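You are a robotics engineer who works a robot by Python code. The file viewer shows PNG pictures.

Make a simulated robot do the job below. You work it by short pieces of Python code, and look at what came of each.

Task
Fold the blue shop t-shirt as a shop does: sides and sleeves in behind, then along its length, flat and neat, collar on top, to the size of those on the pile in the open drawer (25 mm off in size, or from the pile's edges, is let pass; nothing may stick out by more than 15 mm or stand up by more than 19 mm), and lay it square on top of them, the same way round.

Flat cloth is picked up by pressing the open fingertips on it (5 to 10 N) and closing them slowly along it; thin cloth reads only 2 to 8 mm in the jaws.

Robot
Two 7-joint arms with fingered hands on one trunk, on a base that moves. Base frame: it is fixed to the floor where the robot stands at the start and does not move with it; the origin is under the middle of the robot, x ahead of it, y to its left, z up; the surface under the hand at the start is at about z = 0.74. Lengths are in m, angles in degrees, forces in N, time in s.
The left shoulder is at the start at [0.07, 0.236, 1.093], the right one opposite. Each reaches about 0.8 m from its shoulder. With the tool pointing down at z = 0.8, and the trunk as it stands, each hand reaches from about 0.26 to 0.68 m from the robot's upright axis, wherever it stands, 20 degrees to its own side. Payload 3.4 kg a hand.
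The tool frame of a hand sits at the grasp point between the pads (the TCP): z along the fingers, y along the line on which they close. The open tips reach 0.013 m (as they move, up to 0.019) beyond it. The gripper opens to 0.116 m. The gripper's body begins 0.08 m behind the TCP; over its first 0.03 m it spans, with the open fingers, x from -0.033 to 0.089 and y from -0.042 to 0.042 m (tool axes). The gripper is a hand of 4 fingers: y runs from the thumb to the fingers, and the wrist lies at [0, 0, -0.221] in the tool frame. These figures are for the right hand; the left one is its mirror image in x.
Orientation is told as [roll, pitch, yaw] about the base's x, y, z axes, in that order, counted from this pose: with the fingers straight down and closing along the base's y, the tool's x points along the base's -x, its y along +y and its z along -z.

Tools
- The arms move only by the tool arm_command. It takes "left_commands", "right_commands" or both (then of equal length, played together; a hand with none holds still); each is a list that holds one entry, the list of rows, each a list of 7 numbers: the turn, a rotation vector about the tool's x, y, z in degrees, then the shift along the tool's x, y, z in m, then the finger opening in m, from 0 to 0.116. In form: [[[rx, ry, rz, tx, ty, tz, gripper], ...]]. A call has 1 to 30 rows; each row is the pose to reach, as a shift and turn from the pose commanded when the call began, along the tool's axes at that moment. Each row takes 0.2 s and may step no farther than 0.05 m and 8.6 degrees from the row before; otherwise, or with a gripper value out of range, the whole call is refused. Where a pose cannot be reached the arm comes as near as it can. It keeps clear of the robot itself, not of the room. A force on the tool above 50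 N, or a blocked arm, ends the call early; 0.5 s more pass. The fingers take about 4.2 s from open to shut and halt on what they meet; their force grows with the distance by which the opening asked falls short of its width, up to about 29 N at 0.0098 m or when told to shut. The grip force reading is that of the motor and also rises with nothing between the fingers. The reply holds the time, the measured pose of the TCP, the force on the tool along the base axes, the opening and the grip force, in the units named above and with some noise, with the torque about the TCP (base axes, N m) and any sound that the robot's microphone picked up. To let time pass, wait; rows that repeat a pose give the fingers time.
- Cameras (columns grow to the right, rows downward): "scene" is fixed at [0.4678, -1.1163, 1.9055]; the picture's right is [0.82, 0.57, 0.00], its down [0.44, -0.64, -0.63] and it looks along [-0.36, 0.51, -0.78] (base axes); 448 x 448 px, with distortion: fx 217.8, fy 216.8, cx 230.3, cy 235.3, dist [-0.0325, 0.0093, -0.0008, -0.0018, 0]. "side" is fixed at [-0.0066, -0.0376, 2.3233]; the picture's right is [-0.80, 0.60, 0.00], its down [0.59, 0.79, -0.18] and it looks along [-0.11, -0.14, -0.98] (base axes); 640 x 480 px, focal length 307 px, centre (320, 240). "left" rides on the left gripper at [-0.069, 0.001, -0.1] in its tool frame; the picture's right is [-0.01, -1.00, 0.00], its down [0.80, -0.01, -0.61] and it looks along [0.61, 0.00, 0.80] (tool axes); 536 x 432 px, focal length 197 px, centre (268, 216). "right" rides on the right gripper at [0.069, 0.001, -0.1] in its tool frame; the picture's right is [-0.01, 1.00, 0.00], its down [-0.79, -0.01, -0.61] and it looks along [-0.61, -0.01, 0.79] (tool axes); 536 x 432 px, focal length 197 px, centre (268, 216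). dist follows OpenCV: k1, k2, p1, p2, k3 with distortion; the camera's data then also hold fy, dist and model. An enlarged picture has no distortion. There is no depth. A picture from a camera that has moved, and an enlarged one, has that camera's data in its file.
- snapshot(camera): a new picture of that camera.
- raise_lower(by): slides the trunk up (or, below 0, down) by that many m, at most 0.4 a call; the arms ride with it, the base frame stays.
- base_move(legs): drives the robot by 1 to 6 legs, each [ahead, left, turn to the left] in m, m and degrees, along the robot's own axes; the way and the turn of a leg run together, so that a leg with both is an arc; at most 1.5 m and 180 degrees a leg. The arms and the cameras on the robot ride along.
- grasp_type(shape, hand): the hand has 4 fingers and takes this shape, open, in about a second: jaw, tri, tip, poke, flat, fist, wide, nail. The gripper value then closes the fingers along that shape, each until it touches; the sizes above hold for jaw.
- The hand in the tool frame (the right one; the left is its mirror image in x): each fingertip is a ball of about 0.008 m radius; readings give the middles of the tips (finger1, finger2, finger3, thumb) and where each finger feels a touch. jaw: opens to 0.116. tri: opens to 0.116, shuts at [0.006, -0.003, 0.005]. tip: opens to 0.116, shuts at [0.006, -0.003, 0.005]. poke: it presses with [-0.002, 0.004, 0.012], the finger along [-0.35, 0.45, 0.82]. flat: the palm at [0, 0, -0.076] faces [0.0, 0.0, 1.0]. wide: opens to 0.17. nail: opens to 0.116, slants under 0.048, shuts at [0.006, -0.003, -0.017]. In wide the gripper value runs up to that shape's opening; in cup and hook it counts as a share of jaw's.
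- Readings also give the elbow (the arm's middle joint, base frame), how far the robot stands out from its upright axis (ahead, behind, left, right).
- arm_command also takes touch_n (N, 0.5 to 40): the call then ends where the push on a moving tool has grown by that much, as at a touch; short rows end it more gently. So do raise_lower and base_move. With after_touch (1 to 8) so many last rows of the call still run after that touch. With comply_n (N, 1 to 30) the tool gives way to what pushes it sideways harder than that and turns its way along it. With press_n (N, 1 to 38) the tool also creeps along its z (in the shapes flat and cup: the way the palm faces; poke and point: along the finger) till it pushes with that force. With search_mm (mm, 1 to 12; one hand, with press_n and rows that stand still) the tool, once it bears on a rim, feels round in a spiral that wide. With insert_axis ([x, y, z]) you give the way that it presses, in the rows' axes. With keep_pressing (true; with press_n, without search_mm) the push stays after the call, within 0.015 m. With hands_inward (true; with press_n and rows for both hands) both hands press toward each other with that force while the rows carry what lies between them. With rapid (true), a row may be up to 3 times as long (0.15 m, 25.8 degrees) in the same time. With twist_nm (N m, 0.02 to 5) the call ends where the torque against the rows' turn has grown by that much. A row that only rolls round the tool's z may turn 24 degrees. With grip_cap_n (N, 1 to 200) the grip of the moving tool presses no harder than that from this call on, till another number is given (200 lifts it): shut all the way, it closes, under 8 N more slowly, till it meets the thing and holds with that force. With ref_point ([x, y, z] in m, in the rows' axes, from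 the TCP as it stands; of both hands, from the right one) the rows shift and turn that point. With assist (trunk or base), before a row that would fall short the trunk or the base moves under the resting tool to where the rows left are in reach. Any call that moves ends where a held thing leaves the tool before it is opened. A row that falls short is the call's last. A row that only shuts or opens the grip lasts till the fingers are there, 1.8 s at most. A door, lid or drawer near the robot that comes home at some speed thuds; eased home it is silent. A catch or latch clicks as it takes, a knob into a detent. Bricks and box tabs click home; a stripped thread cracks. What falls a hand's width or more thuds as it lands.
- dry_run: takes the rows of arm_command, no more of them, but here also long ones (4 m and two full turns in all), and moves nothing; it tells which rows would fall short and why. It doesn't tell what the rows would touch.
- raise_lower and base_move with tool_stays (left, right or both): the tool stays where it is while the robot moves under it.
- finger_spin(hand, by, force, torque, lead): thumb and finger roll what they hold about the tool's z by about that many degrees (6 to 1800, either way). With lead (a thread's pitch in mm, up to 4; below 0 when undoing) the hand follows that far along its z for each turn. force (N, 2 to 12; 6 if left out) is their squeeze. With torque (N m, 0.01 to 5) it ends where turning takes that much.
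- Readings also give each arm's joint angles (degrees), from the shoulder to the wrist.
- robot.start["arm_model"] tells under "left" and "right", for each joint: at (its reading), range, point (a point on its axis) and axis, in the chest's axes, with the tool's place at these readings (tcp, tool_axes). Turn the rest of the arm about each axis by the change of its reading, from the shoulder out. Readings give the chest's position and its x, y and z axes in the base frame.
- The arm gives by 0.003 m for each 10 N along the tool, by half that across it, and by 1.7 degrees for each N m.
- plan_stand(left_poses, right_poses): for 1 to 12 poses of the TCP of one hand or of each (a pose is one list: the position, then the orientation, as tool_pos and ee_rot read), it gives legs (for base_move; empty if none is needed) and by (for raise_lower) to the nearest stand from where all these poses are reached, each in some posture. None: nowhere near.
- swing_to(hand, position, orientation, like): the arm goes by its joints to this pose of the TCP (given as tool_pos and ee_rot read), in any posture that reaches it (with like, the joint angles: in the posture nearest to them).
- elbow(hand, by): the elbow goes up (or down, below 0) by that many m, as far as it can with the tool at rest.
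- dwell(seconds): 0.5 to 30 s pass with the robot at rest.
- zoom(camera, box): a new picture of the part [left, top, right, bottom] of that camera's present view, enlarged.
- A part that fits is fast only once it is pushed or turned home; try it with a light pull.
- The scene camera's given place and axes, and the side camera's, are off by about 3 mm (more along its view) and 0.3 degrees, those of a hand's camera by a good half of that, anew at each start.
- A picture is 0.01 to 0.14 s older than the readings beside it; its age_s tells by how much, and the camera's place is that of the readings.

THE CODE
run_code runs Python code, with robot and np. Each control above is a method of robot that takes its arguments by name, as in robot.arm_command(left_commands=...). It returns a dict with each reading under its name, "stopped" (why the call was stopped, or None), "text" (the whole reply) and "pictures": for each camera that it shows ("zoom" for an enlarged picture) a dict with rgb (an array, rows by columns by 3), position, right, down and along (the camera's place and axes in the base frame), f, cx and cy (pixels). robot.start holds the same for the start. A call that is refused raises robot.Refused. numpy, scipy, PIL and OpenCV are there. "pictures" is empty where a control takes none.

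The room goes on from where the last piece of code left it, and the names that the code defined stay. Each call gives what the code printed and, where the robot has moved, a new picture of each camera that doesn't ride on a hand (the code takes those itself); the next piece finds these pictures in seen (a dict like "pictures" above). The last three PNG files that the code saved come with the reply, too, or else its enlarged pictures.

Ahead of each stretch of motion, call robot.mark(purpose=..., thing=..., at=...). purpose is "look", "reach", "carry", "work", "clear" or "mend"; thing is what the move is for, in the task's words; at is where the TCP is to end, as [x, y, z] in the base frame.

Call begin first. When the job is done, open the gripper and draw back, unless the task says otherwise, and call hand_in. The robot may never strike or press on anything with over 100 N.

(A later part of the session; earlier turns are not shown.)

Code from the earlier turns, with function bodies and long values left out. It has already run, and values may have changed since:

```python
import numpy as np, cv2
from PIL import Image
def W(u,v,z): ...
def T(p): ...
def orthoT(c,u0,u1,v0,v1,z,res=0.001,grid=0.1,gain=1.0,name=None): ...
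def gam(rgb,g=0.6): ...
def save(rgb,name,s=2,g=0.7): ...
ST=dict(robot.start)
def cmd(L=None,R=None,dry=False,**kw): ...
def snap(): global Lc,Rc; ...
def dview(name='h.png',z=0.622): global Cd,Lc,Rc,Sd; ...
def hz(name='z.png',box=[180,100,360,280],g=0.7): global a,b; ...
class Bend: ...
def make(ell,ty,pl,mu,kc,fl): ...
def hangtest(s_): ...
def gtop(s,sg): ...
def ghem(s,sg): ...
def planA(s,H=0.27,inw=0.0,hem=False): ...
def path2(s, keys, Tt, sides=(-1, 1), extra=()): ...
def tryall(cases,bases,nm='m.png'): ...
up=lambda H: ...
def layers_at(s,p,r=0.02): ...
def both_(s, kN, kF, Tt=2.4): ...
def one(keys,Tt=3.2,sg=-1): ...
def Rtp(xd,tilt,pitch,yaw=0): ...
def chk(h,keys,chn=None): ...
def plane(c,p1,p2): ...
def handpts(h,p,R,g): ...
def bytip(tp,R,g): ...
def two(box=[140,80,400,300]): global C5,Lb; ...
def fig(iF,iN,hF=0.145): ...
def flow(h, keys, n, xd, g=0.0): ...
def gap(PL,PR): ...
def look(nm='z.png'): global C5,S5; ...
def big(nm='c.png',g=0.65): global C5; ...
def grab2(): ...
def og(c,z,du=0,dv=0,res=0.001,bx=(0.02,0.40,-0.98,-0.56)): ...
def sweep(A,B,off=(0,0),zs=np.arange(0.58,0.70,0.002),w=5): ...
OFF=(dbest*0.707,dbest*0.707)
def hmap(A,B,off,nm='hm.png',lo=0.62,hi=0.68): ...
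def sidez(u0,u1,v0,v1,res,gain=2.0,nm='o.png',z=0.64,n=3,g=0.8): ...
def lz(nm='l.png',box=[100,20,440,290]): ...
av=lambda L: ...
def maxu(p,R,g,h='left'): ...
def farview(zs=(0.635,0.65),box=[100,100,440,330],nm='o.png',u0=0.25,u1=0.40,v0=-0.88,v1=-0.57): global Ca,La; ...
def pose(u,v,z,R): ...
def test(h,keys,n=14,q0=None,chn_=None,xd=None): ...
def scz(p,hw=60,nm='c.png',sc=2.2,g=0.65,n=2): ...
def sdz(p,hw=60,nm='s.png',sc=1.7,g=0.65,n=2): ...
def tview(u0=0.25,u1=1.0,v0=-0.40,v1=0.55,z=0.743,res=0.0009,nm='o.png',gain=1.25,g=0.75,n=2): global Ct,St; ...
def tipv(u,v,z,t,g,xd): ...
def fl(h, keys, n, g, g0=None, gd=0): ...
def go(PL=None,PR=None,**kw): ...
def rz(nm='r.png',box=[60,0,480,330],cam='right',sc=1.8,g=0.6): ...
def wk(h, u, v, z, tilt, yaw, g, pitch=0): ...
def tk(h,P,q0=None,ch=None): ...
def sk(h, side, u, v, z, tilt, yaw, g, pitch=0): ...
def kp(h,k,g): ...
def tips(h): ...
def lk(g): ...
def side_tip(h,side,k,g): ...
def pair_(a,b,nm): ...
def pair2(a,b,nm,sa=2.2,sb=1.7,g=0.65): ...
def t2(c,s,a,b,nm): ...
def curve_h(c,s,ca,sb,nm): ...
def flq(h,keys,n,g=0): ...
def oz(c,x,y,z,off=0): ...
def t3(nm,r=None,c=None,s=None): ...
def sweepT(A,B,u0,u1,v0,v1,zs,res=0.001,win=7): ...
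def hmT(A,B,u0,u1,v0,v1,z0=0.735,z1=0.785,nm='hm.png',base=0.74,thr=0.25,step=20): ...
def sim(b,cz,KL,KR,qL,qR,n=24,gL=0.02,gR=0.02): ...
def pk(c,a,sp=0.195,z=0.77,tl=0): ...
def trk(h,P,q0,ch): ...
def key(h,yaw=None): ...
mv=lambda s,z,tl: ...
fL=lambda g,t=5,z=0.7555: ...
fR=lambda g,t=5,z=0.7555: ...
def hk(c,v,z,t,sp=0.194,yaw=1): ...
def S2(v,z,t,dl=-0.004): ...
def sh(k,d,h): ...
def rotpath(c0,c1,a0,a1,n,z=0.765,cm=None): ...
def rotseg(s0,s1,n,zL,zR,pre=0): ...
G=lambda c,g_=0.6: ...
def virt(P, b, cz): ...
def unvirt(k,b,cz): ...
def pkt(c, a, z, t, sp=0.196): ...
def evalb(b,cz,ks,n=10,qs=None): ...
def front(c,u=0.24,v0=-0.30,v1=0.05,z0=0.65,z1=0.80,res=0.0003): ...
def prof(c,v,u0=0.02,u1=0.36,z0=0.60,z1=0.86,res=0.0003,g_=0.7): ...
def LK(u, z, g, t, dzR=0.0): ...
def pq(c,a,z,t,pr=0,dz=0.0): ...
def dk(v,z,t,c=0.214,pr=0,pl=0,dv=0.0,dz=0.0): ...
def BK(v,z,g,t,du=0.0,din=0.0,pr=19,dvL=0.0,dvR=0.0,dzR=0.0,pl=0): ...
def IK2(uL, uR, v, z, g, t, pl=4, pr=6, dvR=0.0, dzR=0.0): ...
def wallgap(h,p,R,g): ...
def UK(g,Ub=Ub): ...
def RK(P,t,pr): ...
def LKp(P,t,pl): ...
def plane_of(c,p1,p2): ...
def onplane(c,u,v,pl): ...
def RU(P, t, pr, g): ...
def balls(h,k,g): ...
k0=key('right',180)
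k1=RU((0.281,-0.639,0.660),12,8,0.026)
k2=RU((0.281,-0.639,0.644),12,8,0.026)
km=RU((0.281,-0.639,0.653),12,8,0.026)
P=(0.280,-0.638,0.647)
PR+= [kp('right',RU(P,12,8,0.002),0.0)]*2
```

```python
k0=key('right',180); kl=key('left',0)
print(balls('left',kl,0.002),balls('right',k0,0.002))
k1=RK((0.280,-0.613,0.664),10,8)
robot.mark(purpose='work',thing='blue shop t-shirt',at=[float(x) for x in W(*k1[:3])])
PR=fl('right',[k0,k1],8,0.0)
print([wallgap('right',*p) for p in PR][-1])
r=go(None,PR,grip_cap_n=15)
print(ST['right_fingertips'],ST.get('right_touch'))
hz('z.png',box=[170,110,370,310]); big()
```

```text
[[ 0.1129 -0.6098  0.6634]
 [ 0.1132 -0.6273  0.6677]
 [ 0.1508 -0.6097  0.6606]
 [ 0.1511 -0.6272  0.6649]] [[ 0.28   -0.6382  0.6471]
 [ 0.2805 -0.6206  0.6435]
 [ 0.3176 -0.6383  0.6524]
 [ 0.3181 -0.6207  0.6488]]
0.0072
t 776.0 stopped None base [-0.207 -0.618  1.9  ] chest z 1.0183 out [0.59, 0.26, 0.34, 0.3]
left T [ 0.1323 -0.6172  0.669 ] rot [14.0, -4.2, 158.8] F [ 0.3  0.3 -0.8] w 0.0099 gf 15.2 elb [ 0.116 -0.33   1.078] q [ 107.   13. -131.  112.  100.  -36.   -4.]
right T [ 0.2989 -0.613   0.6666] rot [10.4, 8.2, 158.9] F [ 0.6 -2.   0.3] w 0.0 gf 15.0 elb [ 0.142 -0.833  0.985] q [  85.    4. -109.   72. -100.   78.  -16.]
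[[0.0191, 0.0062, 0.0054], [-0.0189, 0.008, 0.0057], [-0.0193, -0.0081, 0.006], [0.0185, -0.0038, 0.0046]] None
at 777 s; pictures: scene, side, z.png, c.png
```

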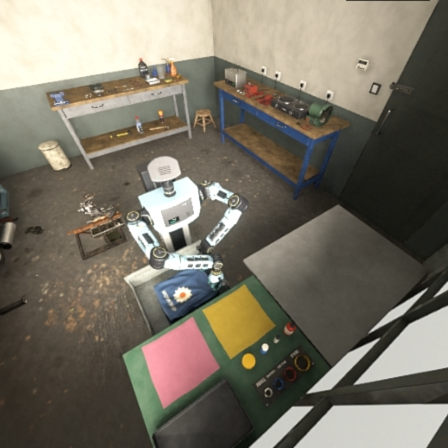

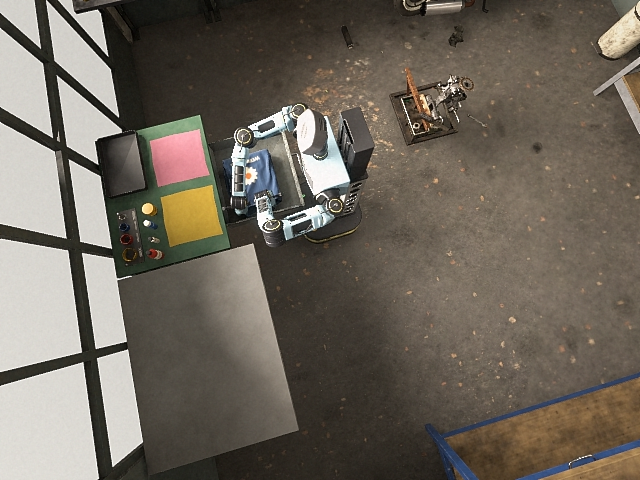

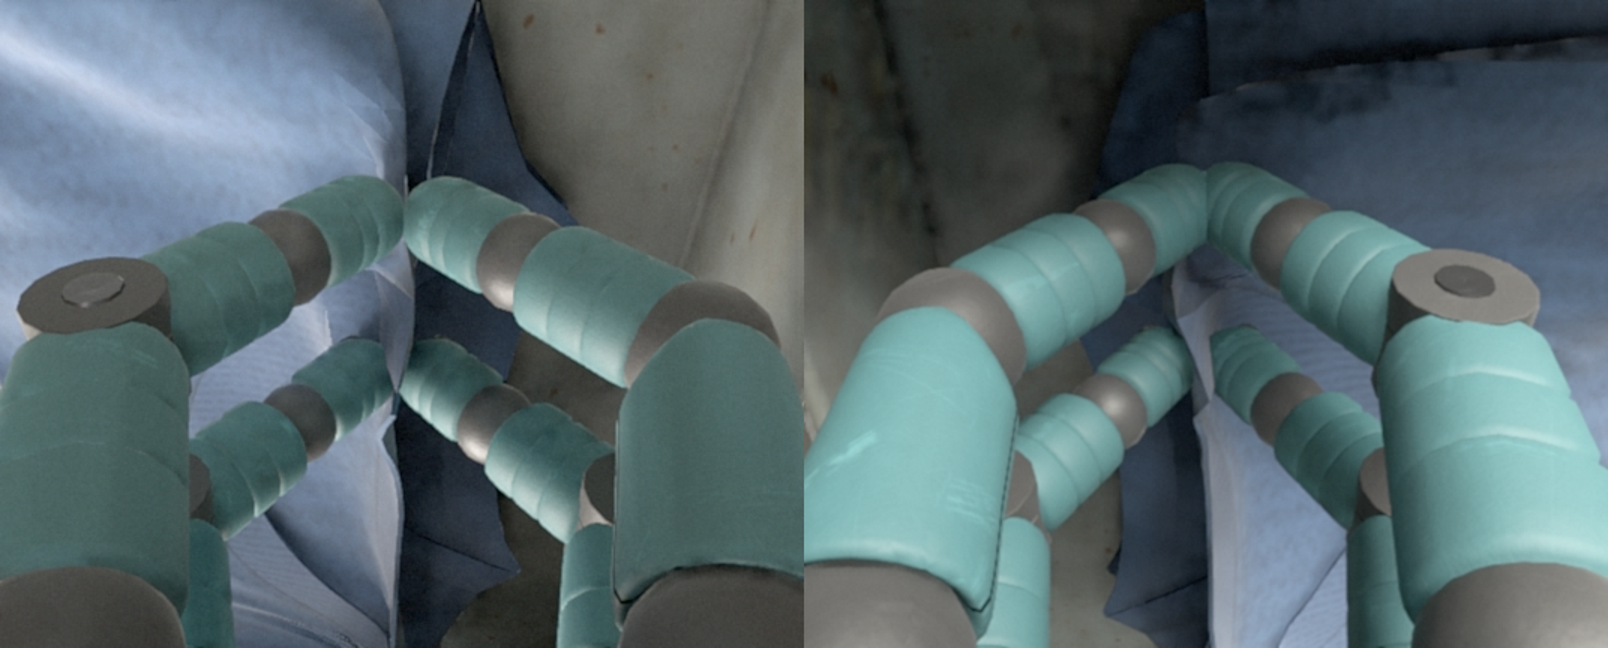

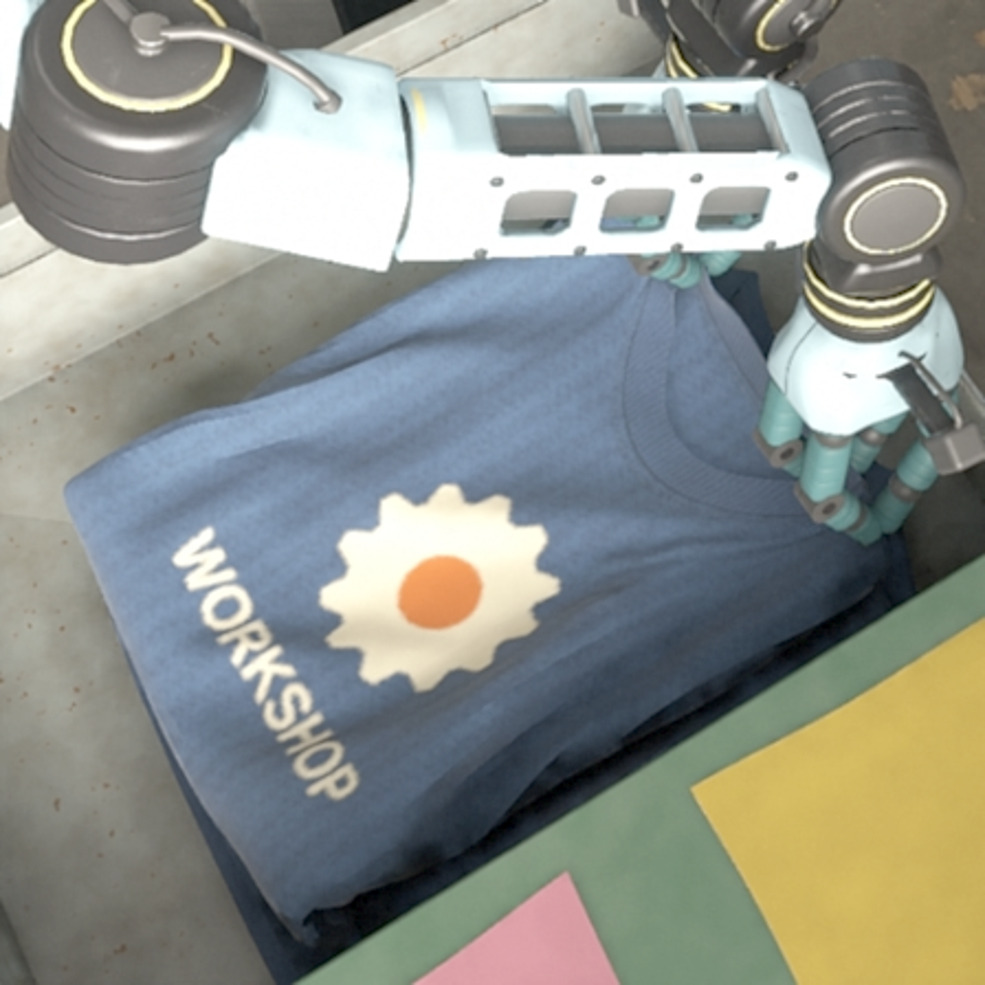

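```python
Cg,Sg=grab2()
Image.fromarray(np.hstack([orthoT(G(c,0.7),0.02,0.40,-0.99,-0.55,0.64,res=0.00055,grid=0.05,gain=1.1) for c in (Cg,Sg)])).save('o.png')
hmap(Cg,Sg,OFF)
snap(); Image.fromarray(np.hstack([gam(Lc['rgb'],0.7),gam(Rc['rgb'],0.7)])).resize((1608,648)).save('h.png')
```

```text
at 784 s; pictures: o.png, hm.png, h.png
```

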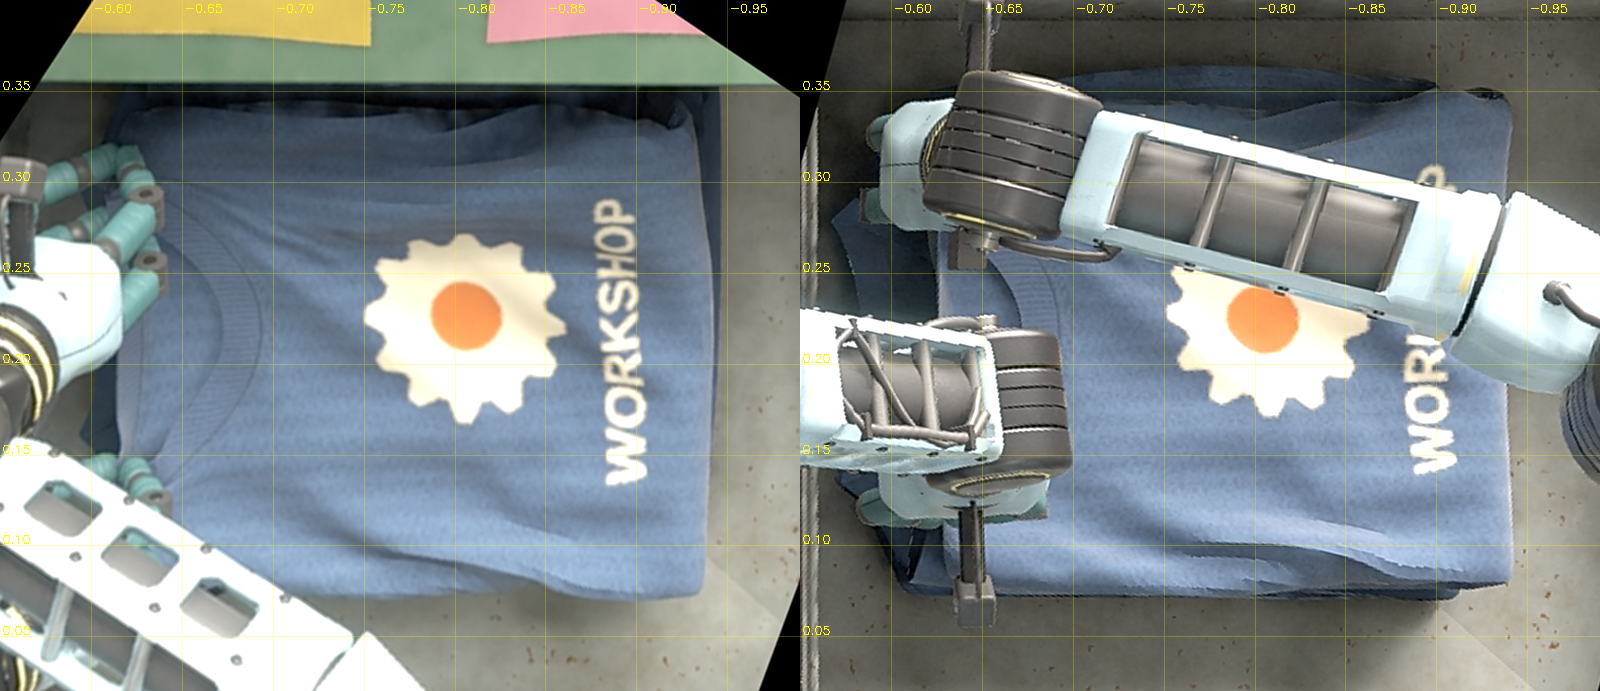

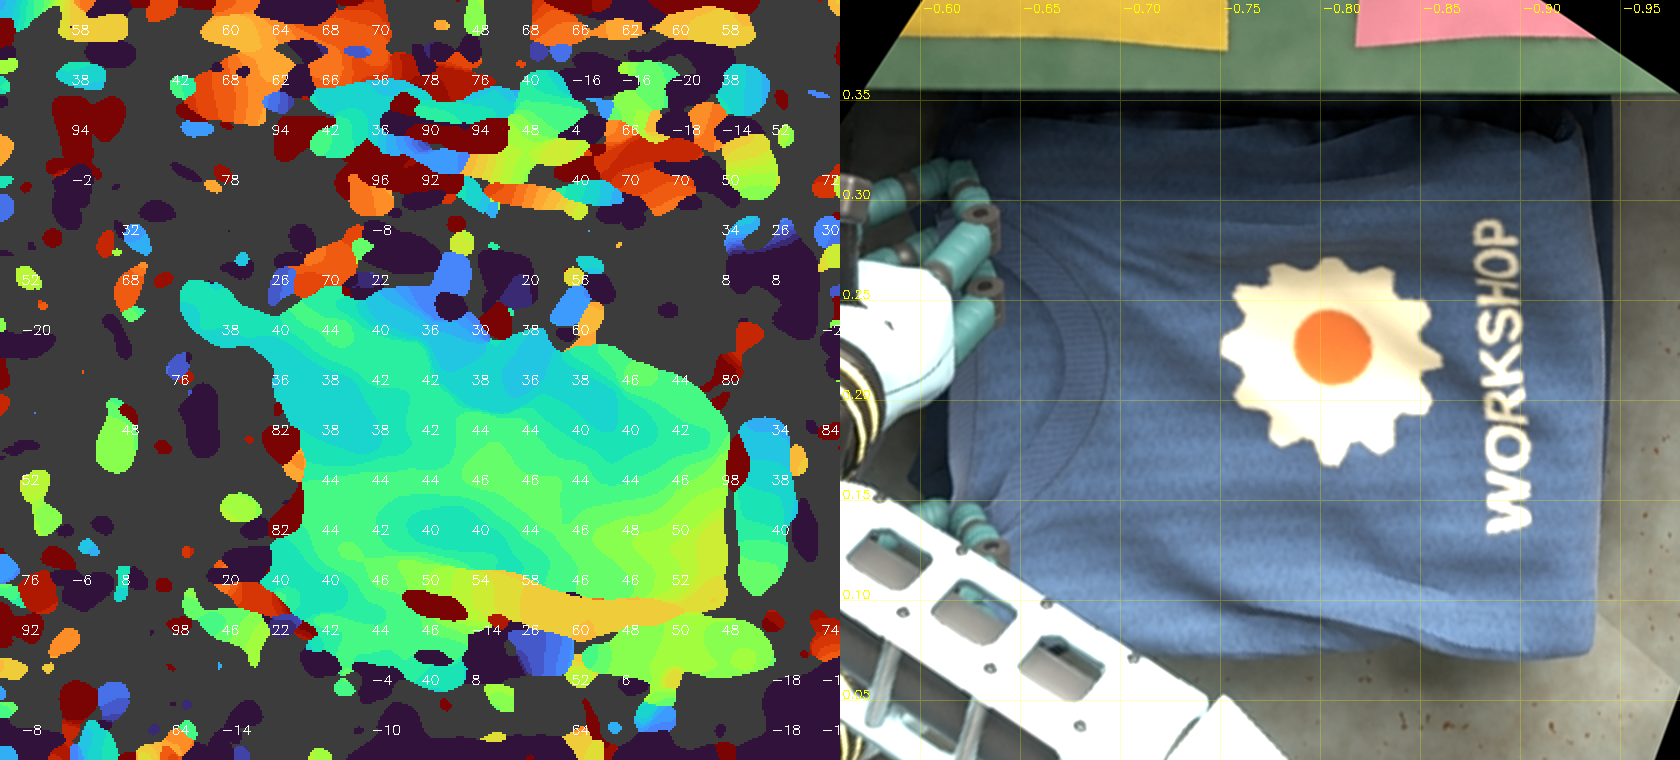

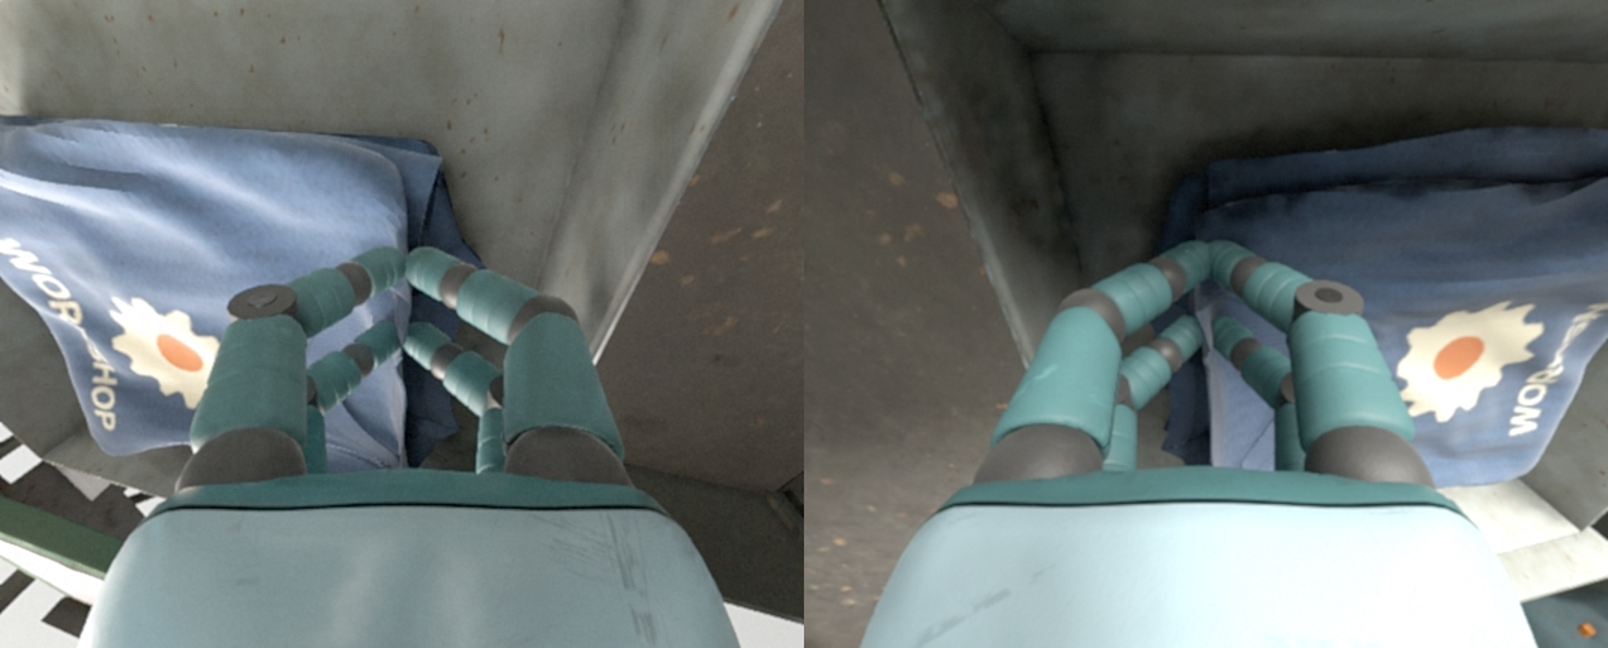

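```python
kl0=key('left',0); kr0=key('right',180)
kl1=LKp((0.146,-0.604,0.665),8,4); kr1=RK((0.282,-0.607,0.665),8,8)
robot.mark(purpose='work',thing='blue shop t-shirt',at=[float(x) for x in W(*kl1[:3])])
PL=fl('left',[kl0,kl1],9,0.0); PR=fl('right',[kr0,kr1],9,0.0)
print(min(wallgap('left',*p) for p in PL),min(wallgap('right',*p) for p in PR))
r=go(PL,PR,grip_cap_n=15)
Cg,Sg=grab2()
Image.fromarray(np.hstack([orthoT(G(c,0.7),0.02,0.40,-0.99,-0.55,0.64,res=0.00055,grid=0.05,gain=1.1) for c in (Cg,Sg)])).save('o.png')
big()
snap(); Image.fromarray(np.hstack([gam(Lc['rgb'],0.7),gam(Rc['rgb'],0.7)])).resize((1608,648)).save('h.png')
```

```text
0.0022 0.0042
t 786.2 stopped None base [-0.207 -0.618  1.9  ] chest z 1.0183 out [0.59, 0.26, 0.33, 0.3]
left T [ 0.1271 -0.6049  0.6663] rot [8.3, -4.1, 158.7] F [ 0.8  0.1 -0.3] w 0.0099 gf 14.3 elb [ 0.116 -0.342  1.084] q [ 108.   10. -131.  112.  100.  -40.   -3.]
right T [ 0.3002 -0.6076  0.6675] rot [8.1, 7.7, 158.7] F [-0.1 -0.9  0.4] w 0.0 gf 15.1 elb [ 0.142 -0.835  0.984] q [  85.    5. -108.   72. -100.   76.  -17.]
at 788 s; pictures: scene, side, o.png, c.png, h.png
```

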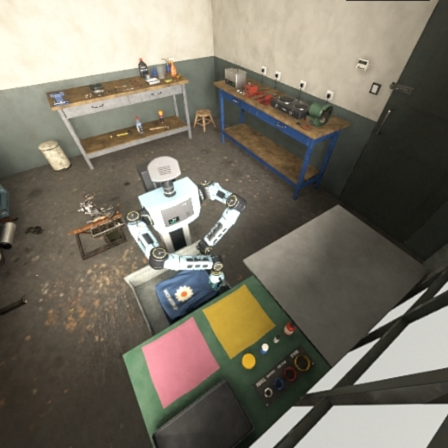

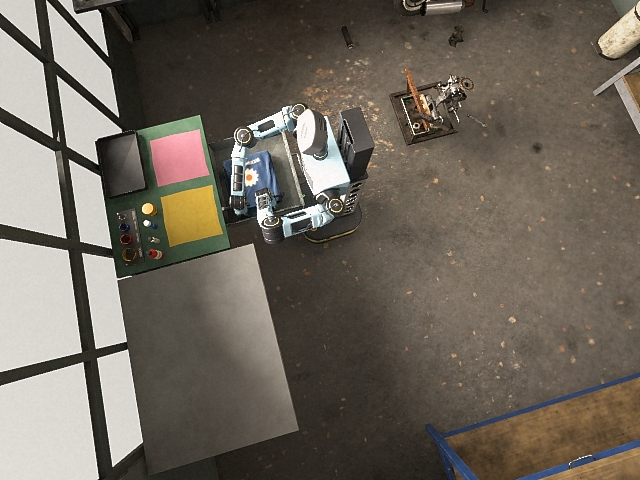

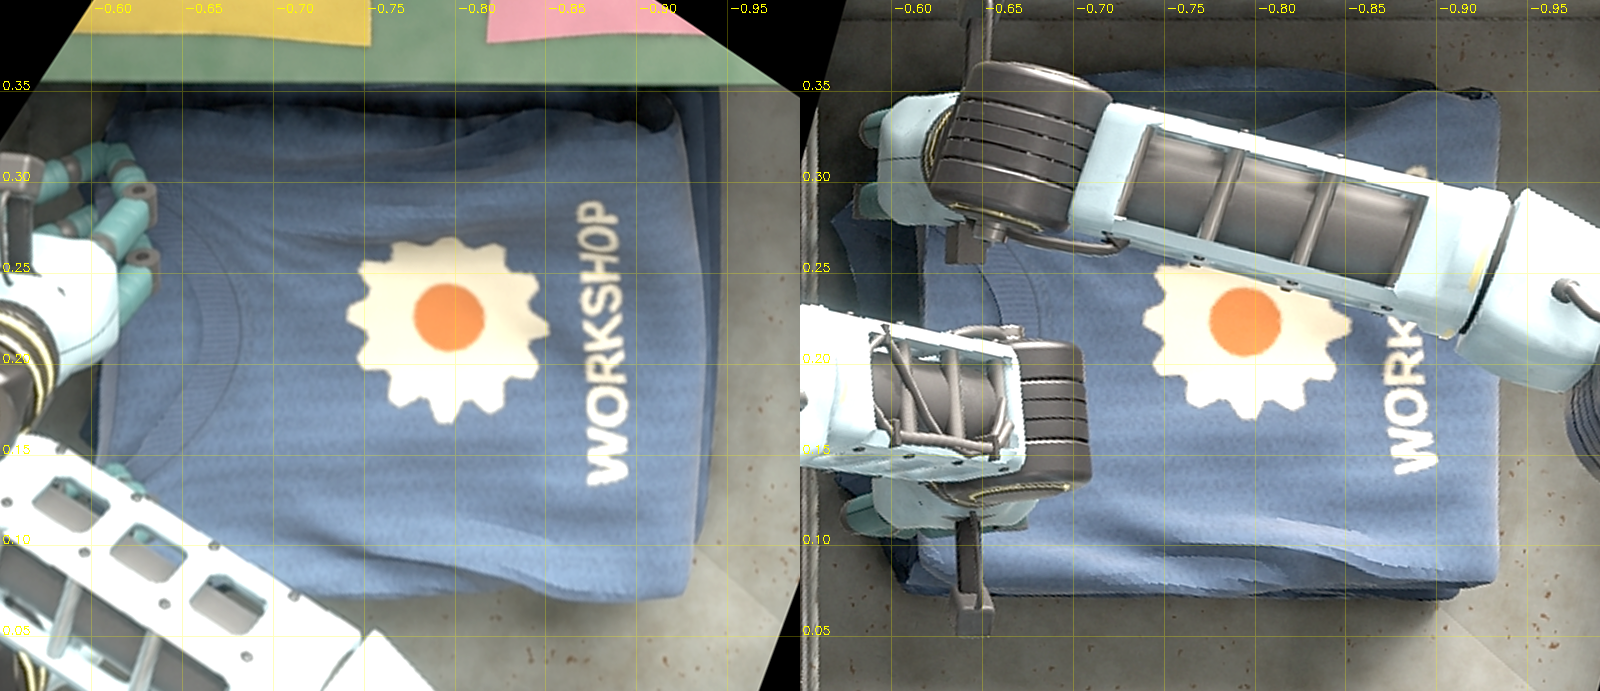

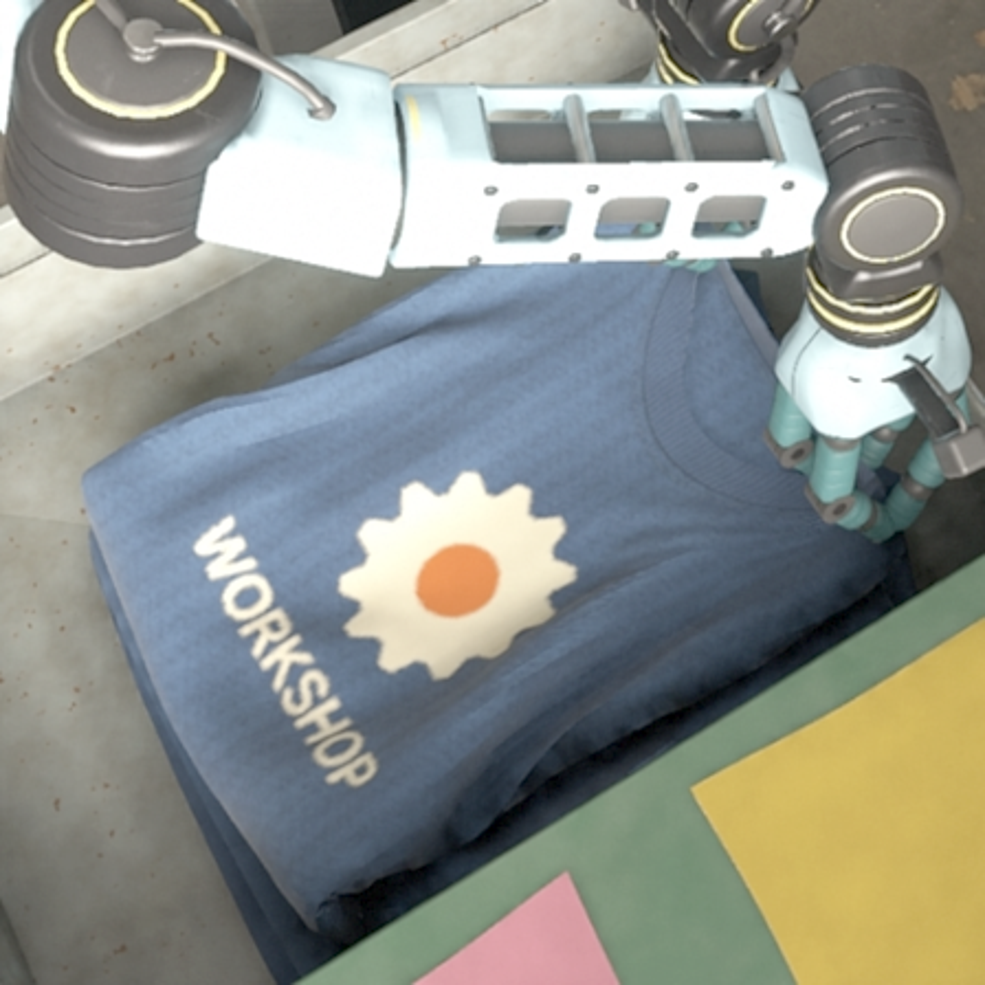

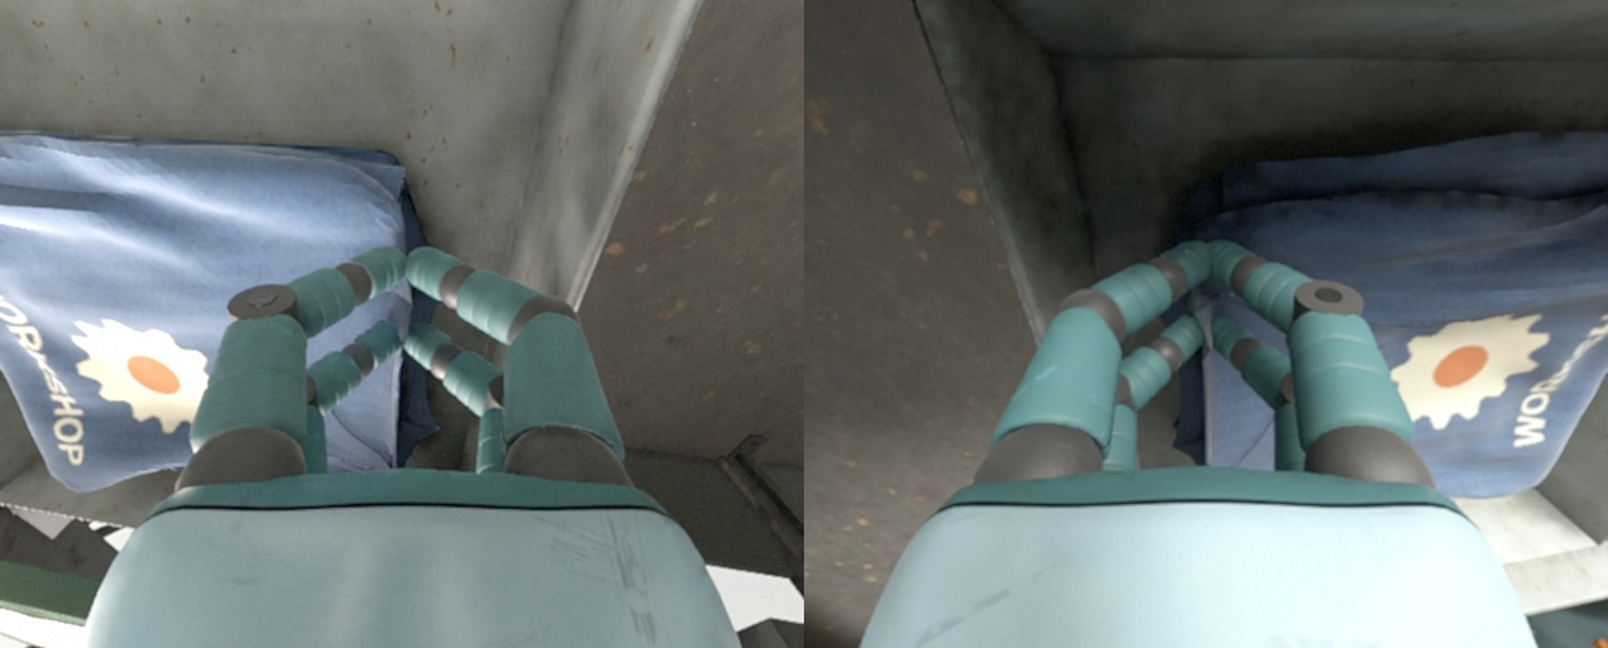

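```python
kl0=key('left',0); kr0=key('right',180)
bl=balls('left',kl0,0.002); br=balls('right',kr0,0.002); print(bl,br)
def relk(g,dz,dv=0,t=8): return IK2(0.146,0.282,-0.5965+dv,0.6605+dz,g,t,pl=4,pr=8,dvR=-0.002,dzR=0.001)
seq=[(0.004,-0.001,0),(0.0095,-0.003,0),(0.015,-0.004,0),(0.020,-0.004,0),(0.024,-0.003,0),(0.024,0.002,0.001),(0.024,0.010,0.002),(0.024,0.022,0.002),(0.024,0.036,0.0),(0.024,0.048,-0.004),(0.024,0.055,-0.006)]
PL=[kp('left',relk(g,dz,dv)[0],g if i else 0.013) for i,(g,dz,dv) in enumerate(seq)]; PR=[kp('right',relk(g,dz,dv)[1],g) for g,dz,dv in seq]
PL[1]=(PL[1][0],PL[1][1],0.014)
print([wallgap('left',*p) for p in PL]); print([wallgap('right',*p) for p in PR])
print(np.round([T(p[0]) for p in PL],4)[[0,-1]],np.round([T(p[0]) for p in PR],4)[[0,-1]])
print(cmd(PL,PR,dry=True)['text'])
```

```text
[[ 0.1077 -0.5968  0.6614]
 [ 0.1079 -0.6146  0.664 ]
 [ 0.1456 -0.5968  0.6587]
 [ 0.1458 -0.6146  0.6613]] [[ 0.2819 -0.6172  0.6613]
 [ 0.2822 -0.5993  0.6588]
 [ 0.3195 -0.6172  0.6664]
 [ 0.3199 -0.5993  0.6639]]
[np.float64(0.0033), np.float64(0.0036), np.float64(0.0051), np.float64(0.0067), np.float64(0.0087), np.float64(0.0116), np.float64(0.0167), np.float64(0.0255), np.float64(0.0371), np.float64(0.0485), np.float64(0.0551)]
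[np.float64(0.0056), np.float64(0.006), np.float64(0.0071), np.float64(0.0088), np.float64(0.0107), np.float64(0.0135), np.float64(0.0187), np.float64(0.0275), np.float64(0.0392), np.float64(0.0505), np.float64(0.0571)]
[[ 0.1275 -0.6057  0.6672]
 [ 0.1276 -0.6216  0.7245]] [[ 0.2999 -0.6077  0.6694]
 [ 0.2997 -0.6236  0.7268]]
every row is in reach
left fingertips at the last pose, as now bent (base frame): [[-0.127, -0.625, 0.724], [-0.092, -0.639, 0.722], [-0.086, -0.625, 0.719], [-0.121, -0.611, 0.722]]
right fingertips at the last pose, as now bent (base frame): [[0.069, -0.703, 0.724], [0.034, -0.691, 0.719], [0.04, -0.676, 0.717], [0.073, -0.694, 0.724]]
at 792 s; pictures: scene, side
```

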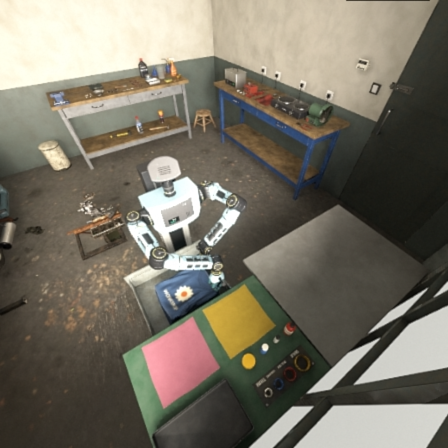

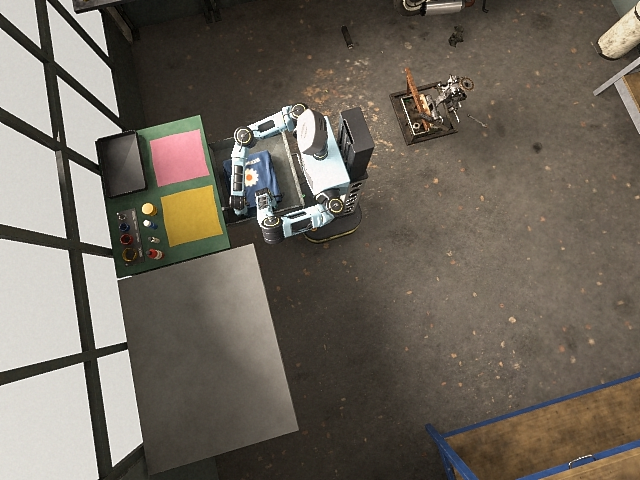

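```python
def relk(g,dz,dv=0,t=8): return IK2(0.1457,0.282,-0.5968+dv,0.6587+dz,g,t,pl=4,pr=8,dvR=-0.0025,dzR=0.0)
PL=[kp('left',relk(g,dz,dv)[0],max(g,0.013)) for i,(g,dz,dv) in enumerate(seq)]; PR=[kp('right',relk(g,dz,dv)[1],g) for g,dz,dv in seq]
robot.mark(purpose='clear',thing='blue shop t-shirt',at=[float(x) for x in PL[-1][0]])
r=go(PL,PR)
Cg,Sg=grab2()
Image.fromarray(np.hstack([orthoT(G(c,0.7),0.02,0.40,-0.99,-0.55,0.64,res=0.00055,grid=0.05,gain=1.1) for c in (Cg,Sg)])).save('o.png')
big()
snap(); Image.fromarray(np.hstack([gam(Lc['rgb'],0.7),gam(Rc['rgb'],0.7)])).resize((1608,648)).save('h.png')
```

```text
t 794.5 stopped None base [-0.207 -0.618  1.9  ] chest z 1.0184 out [0.59, 0.26, 0.33, 0.33]
left T [ 0.1271 -0.6213  0.7223] rot [7.8, -3.9, 158.7] F [ 0.7  0.5 -0.9] w 0.0234 gf 0.1 elb [ 0.107 -0.34   1.112] q [ 114.   11. -125.  113.  108.  -47.   -4.]
right T [ 0.3003 -0.624   0.7234] rot [7.6, 7.9, 158.6] F [ 0.4 -0.4  0.4] w 0.0238 gf 0.1 elb [ 0.144 -0.864  1.015] q [  91.   11. -105.   80.  -97.   81.  -16.]
at 795 s; pictures: scene, side, o.png, c.png, h.png
```

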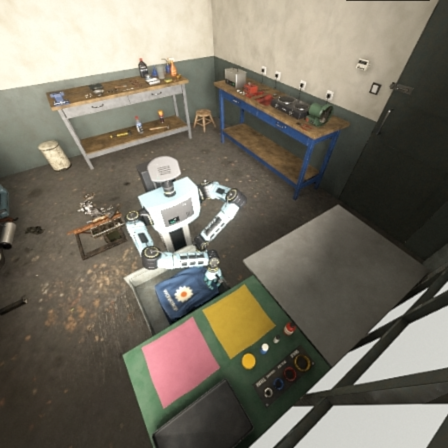

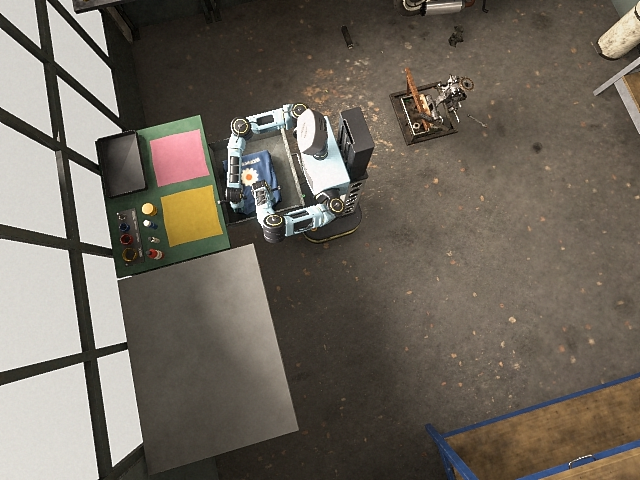

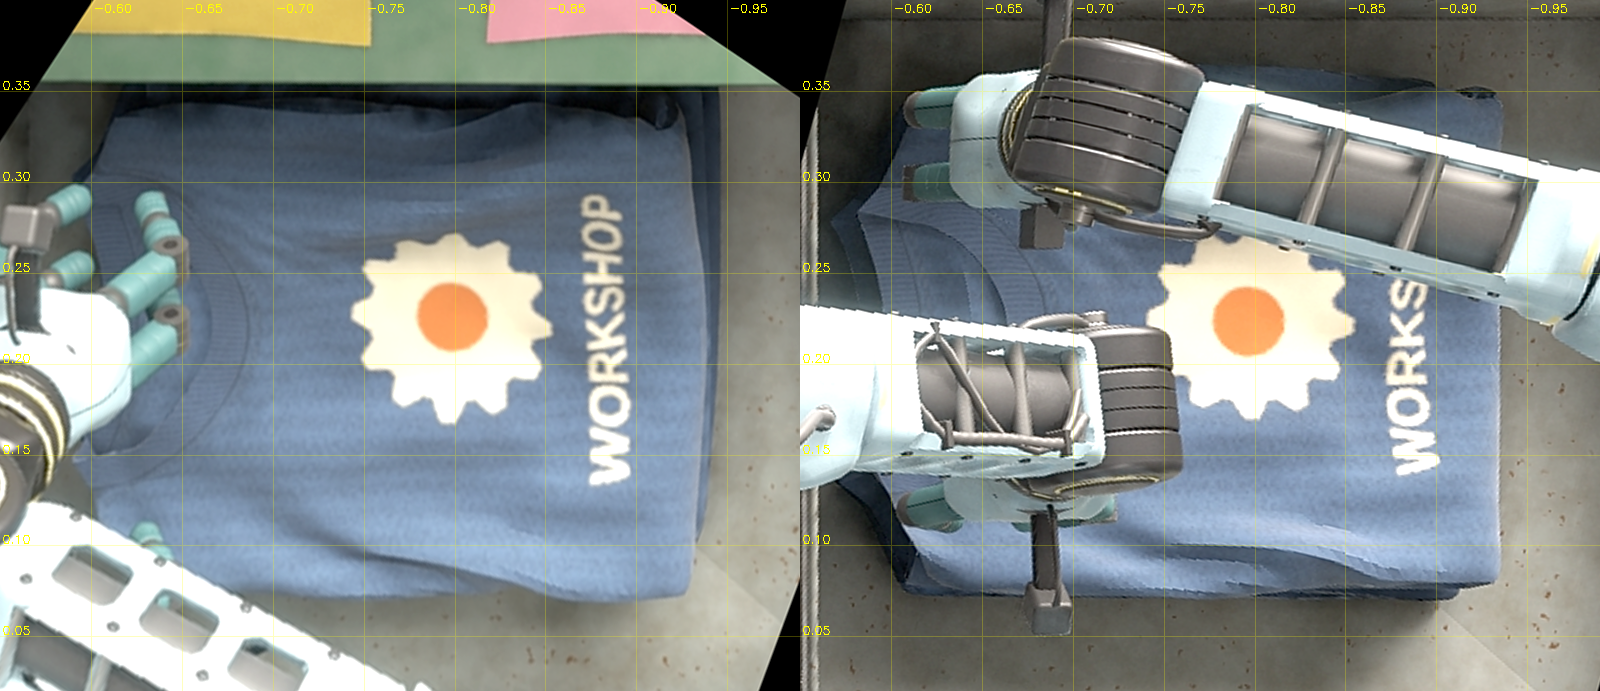

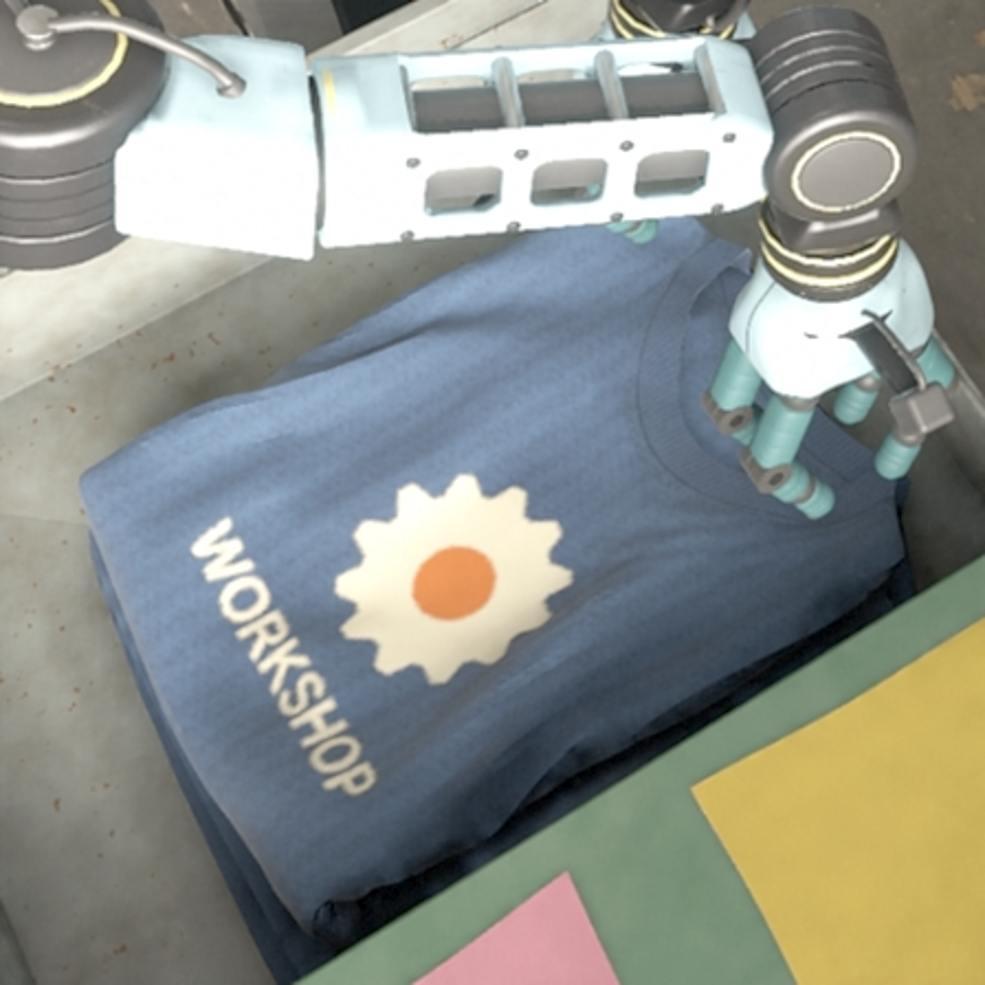

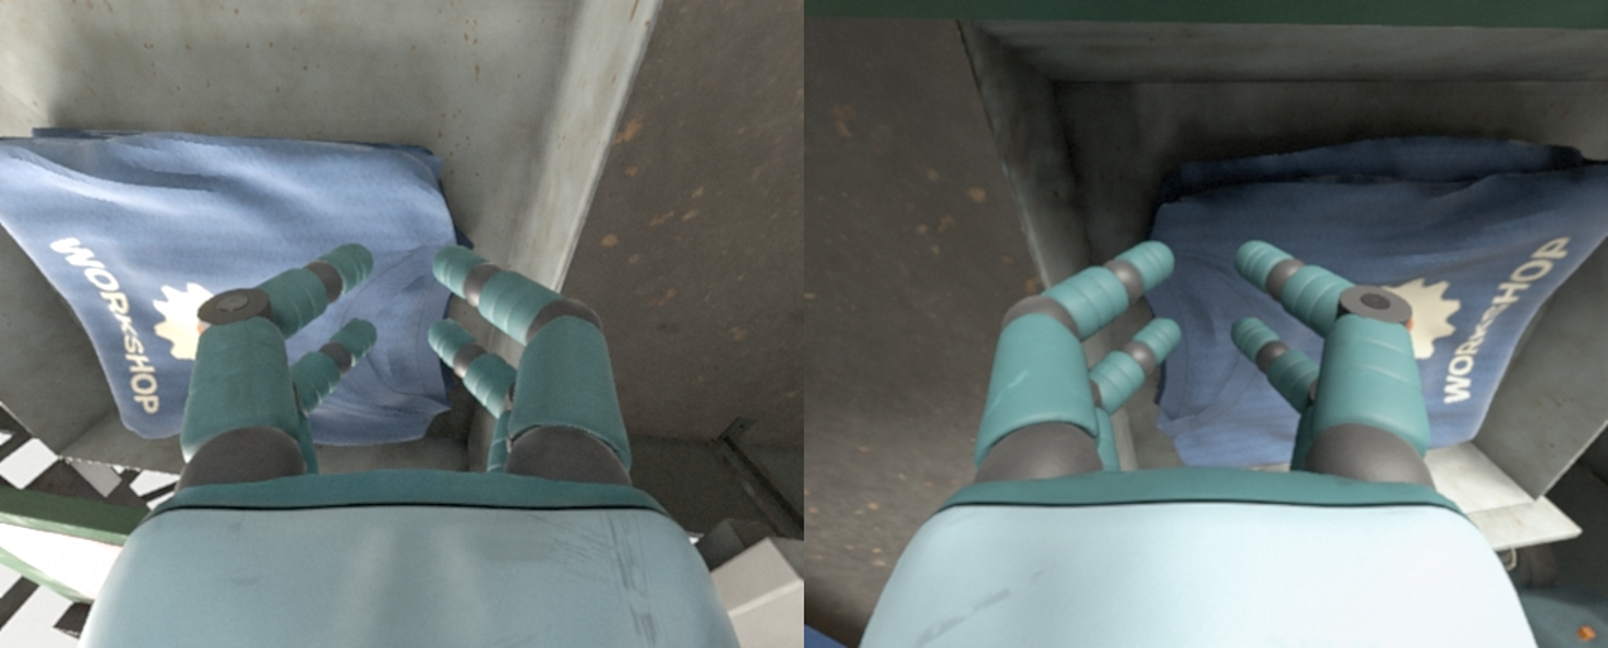

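```python
print(OFF)
a=robot.zoom(camera='left',box=[0,60,200,320])['pictures']['zoom']; b=robot.zoom(camera='right',box=[336,60,536,320])['pictures']['zoom']
save(np.hstack([a['rgb'],b['rgb']]),'z.png',1.8,0.7)
dview(z=0.645)
```

```text
(np.float64(0.0), np.float64(0.0))
at 795 s; pictures: z.png, h.png
```

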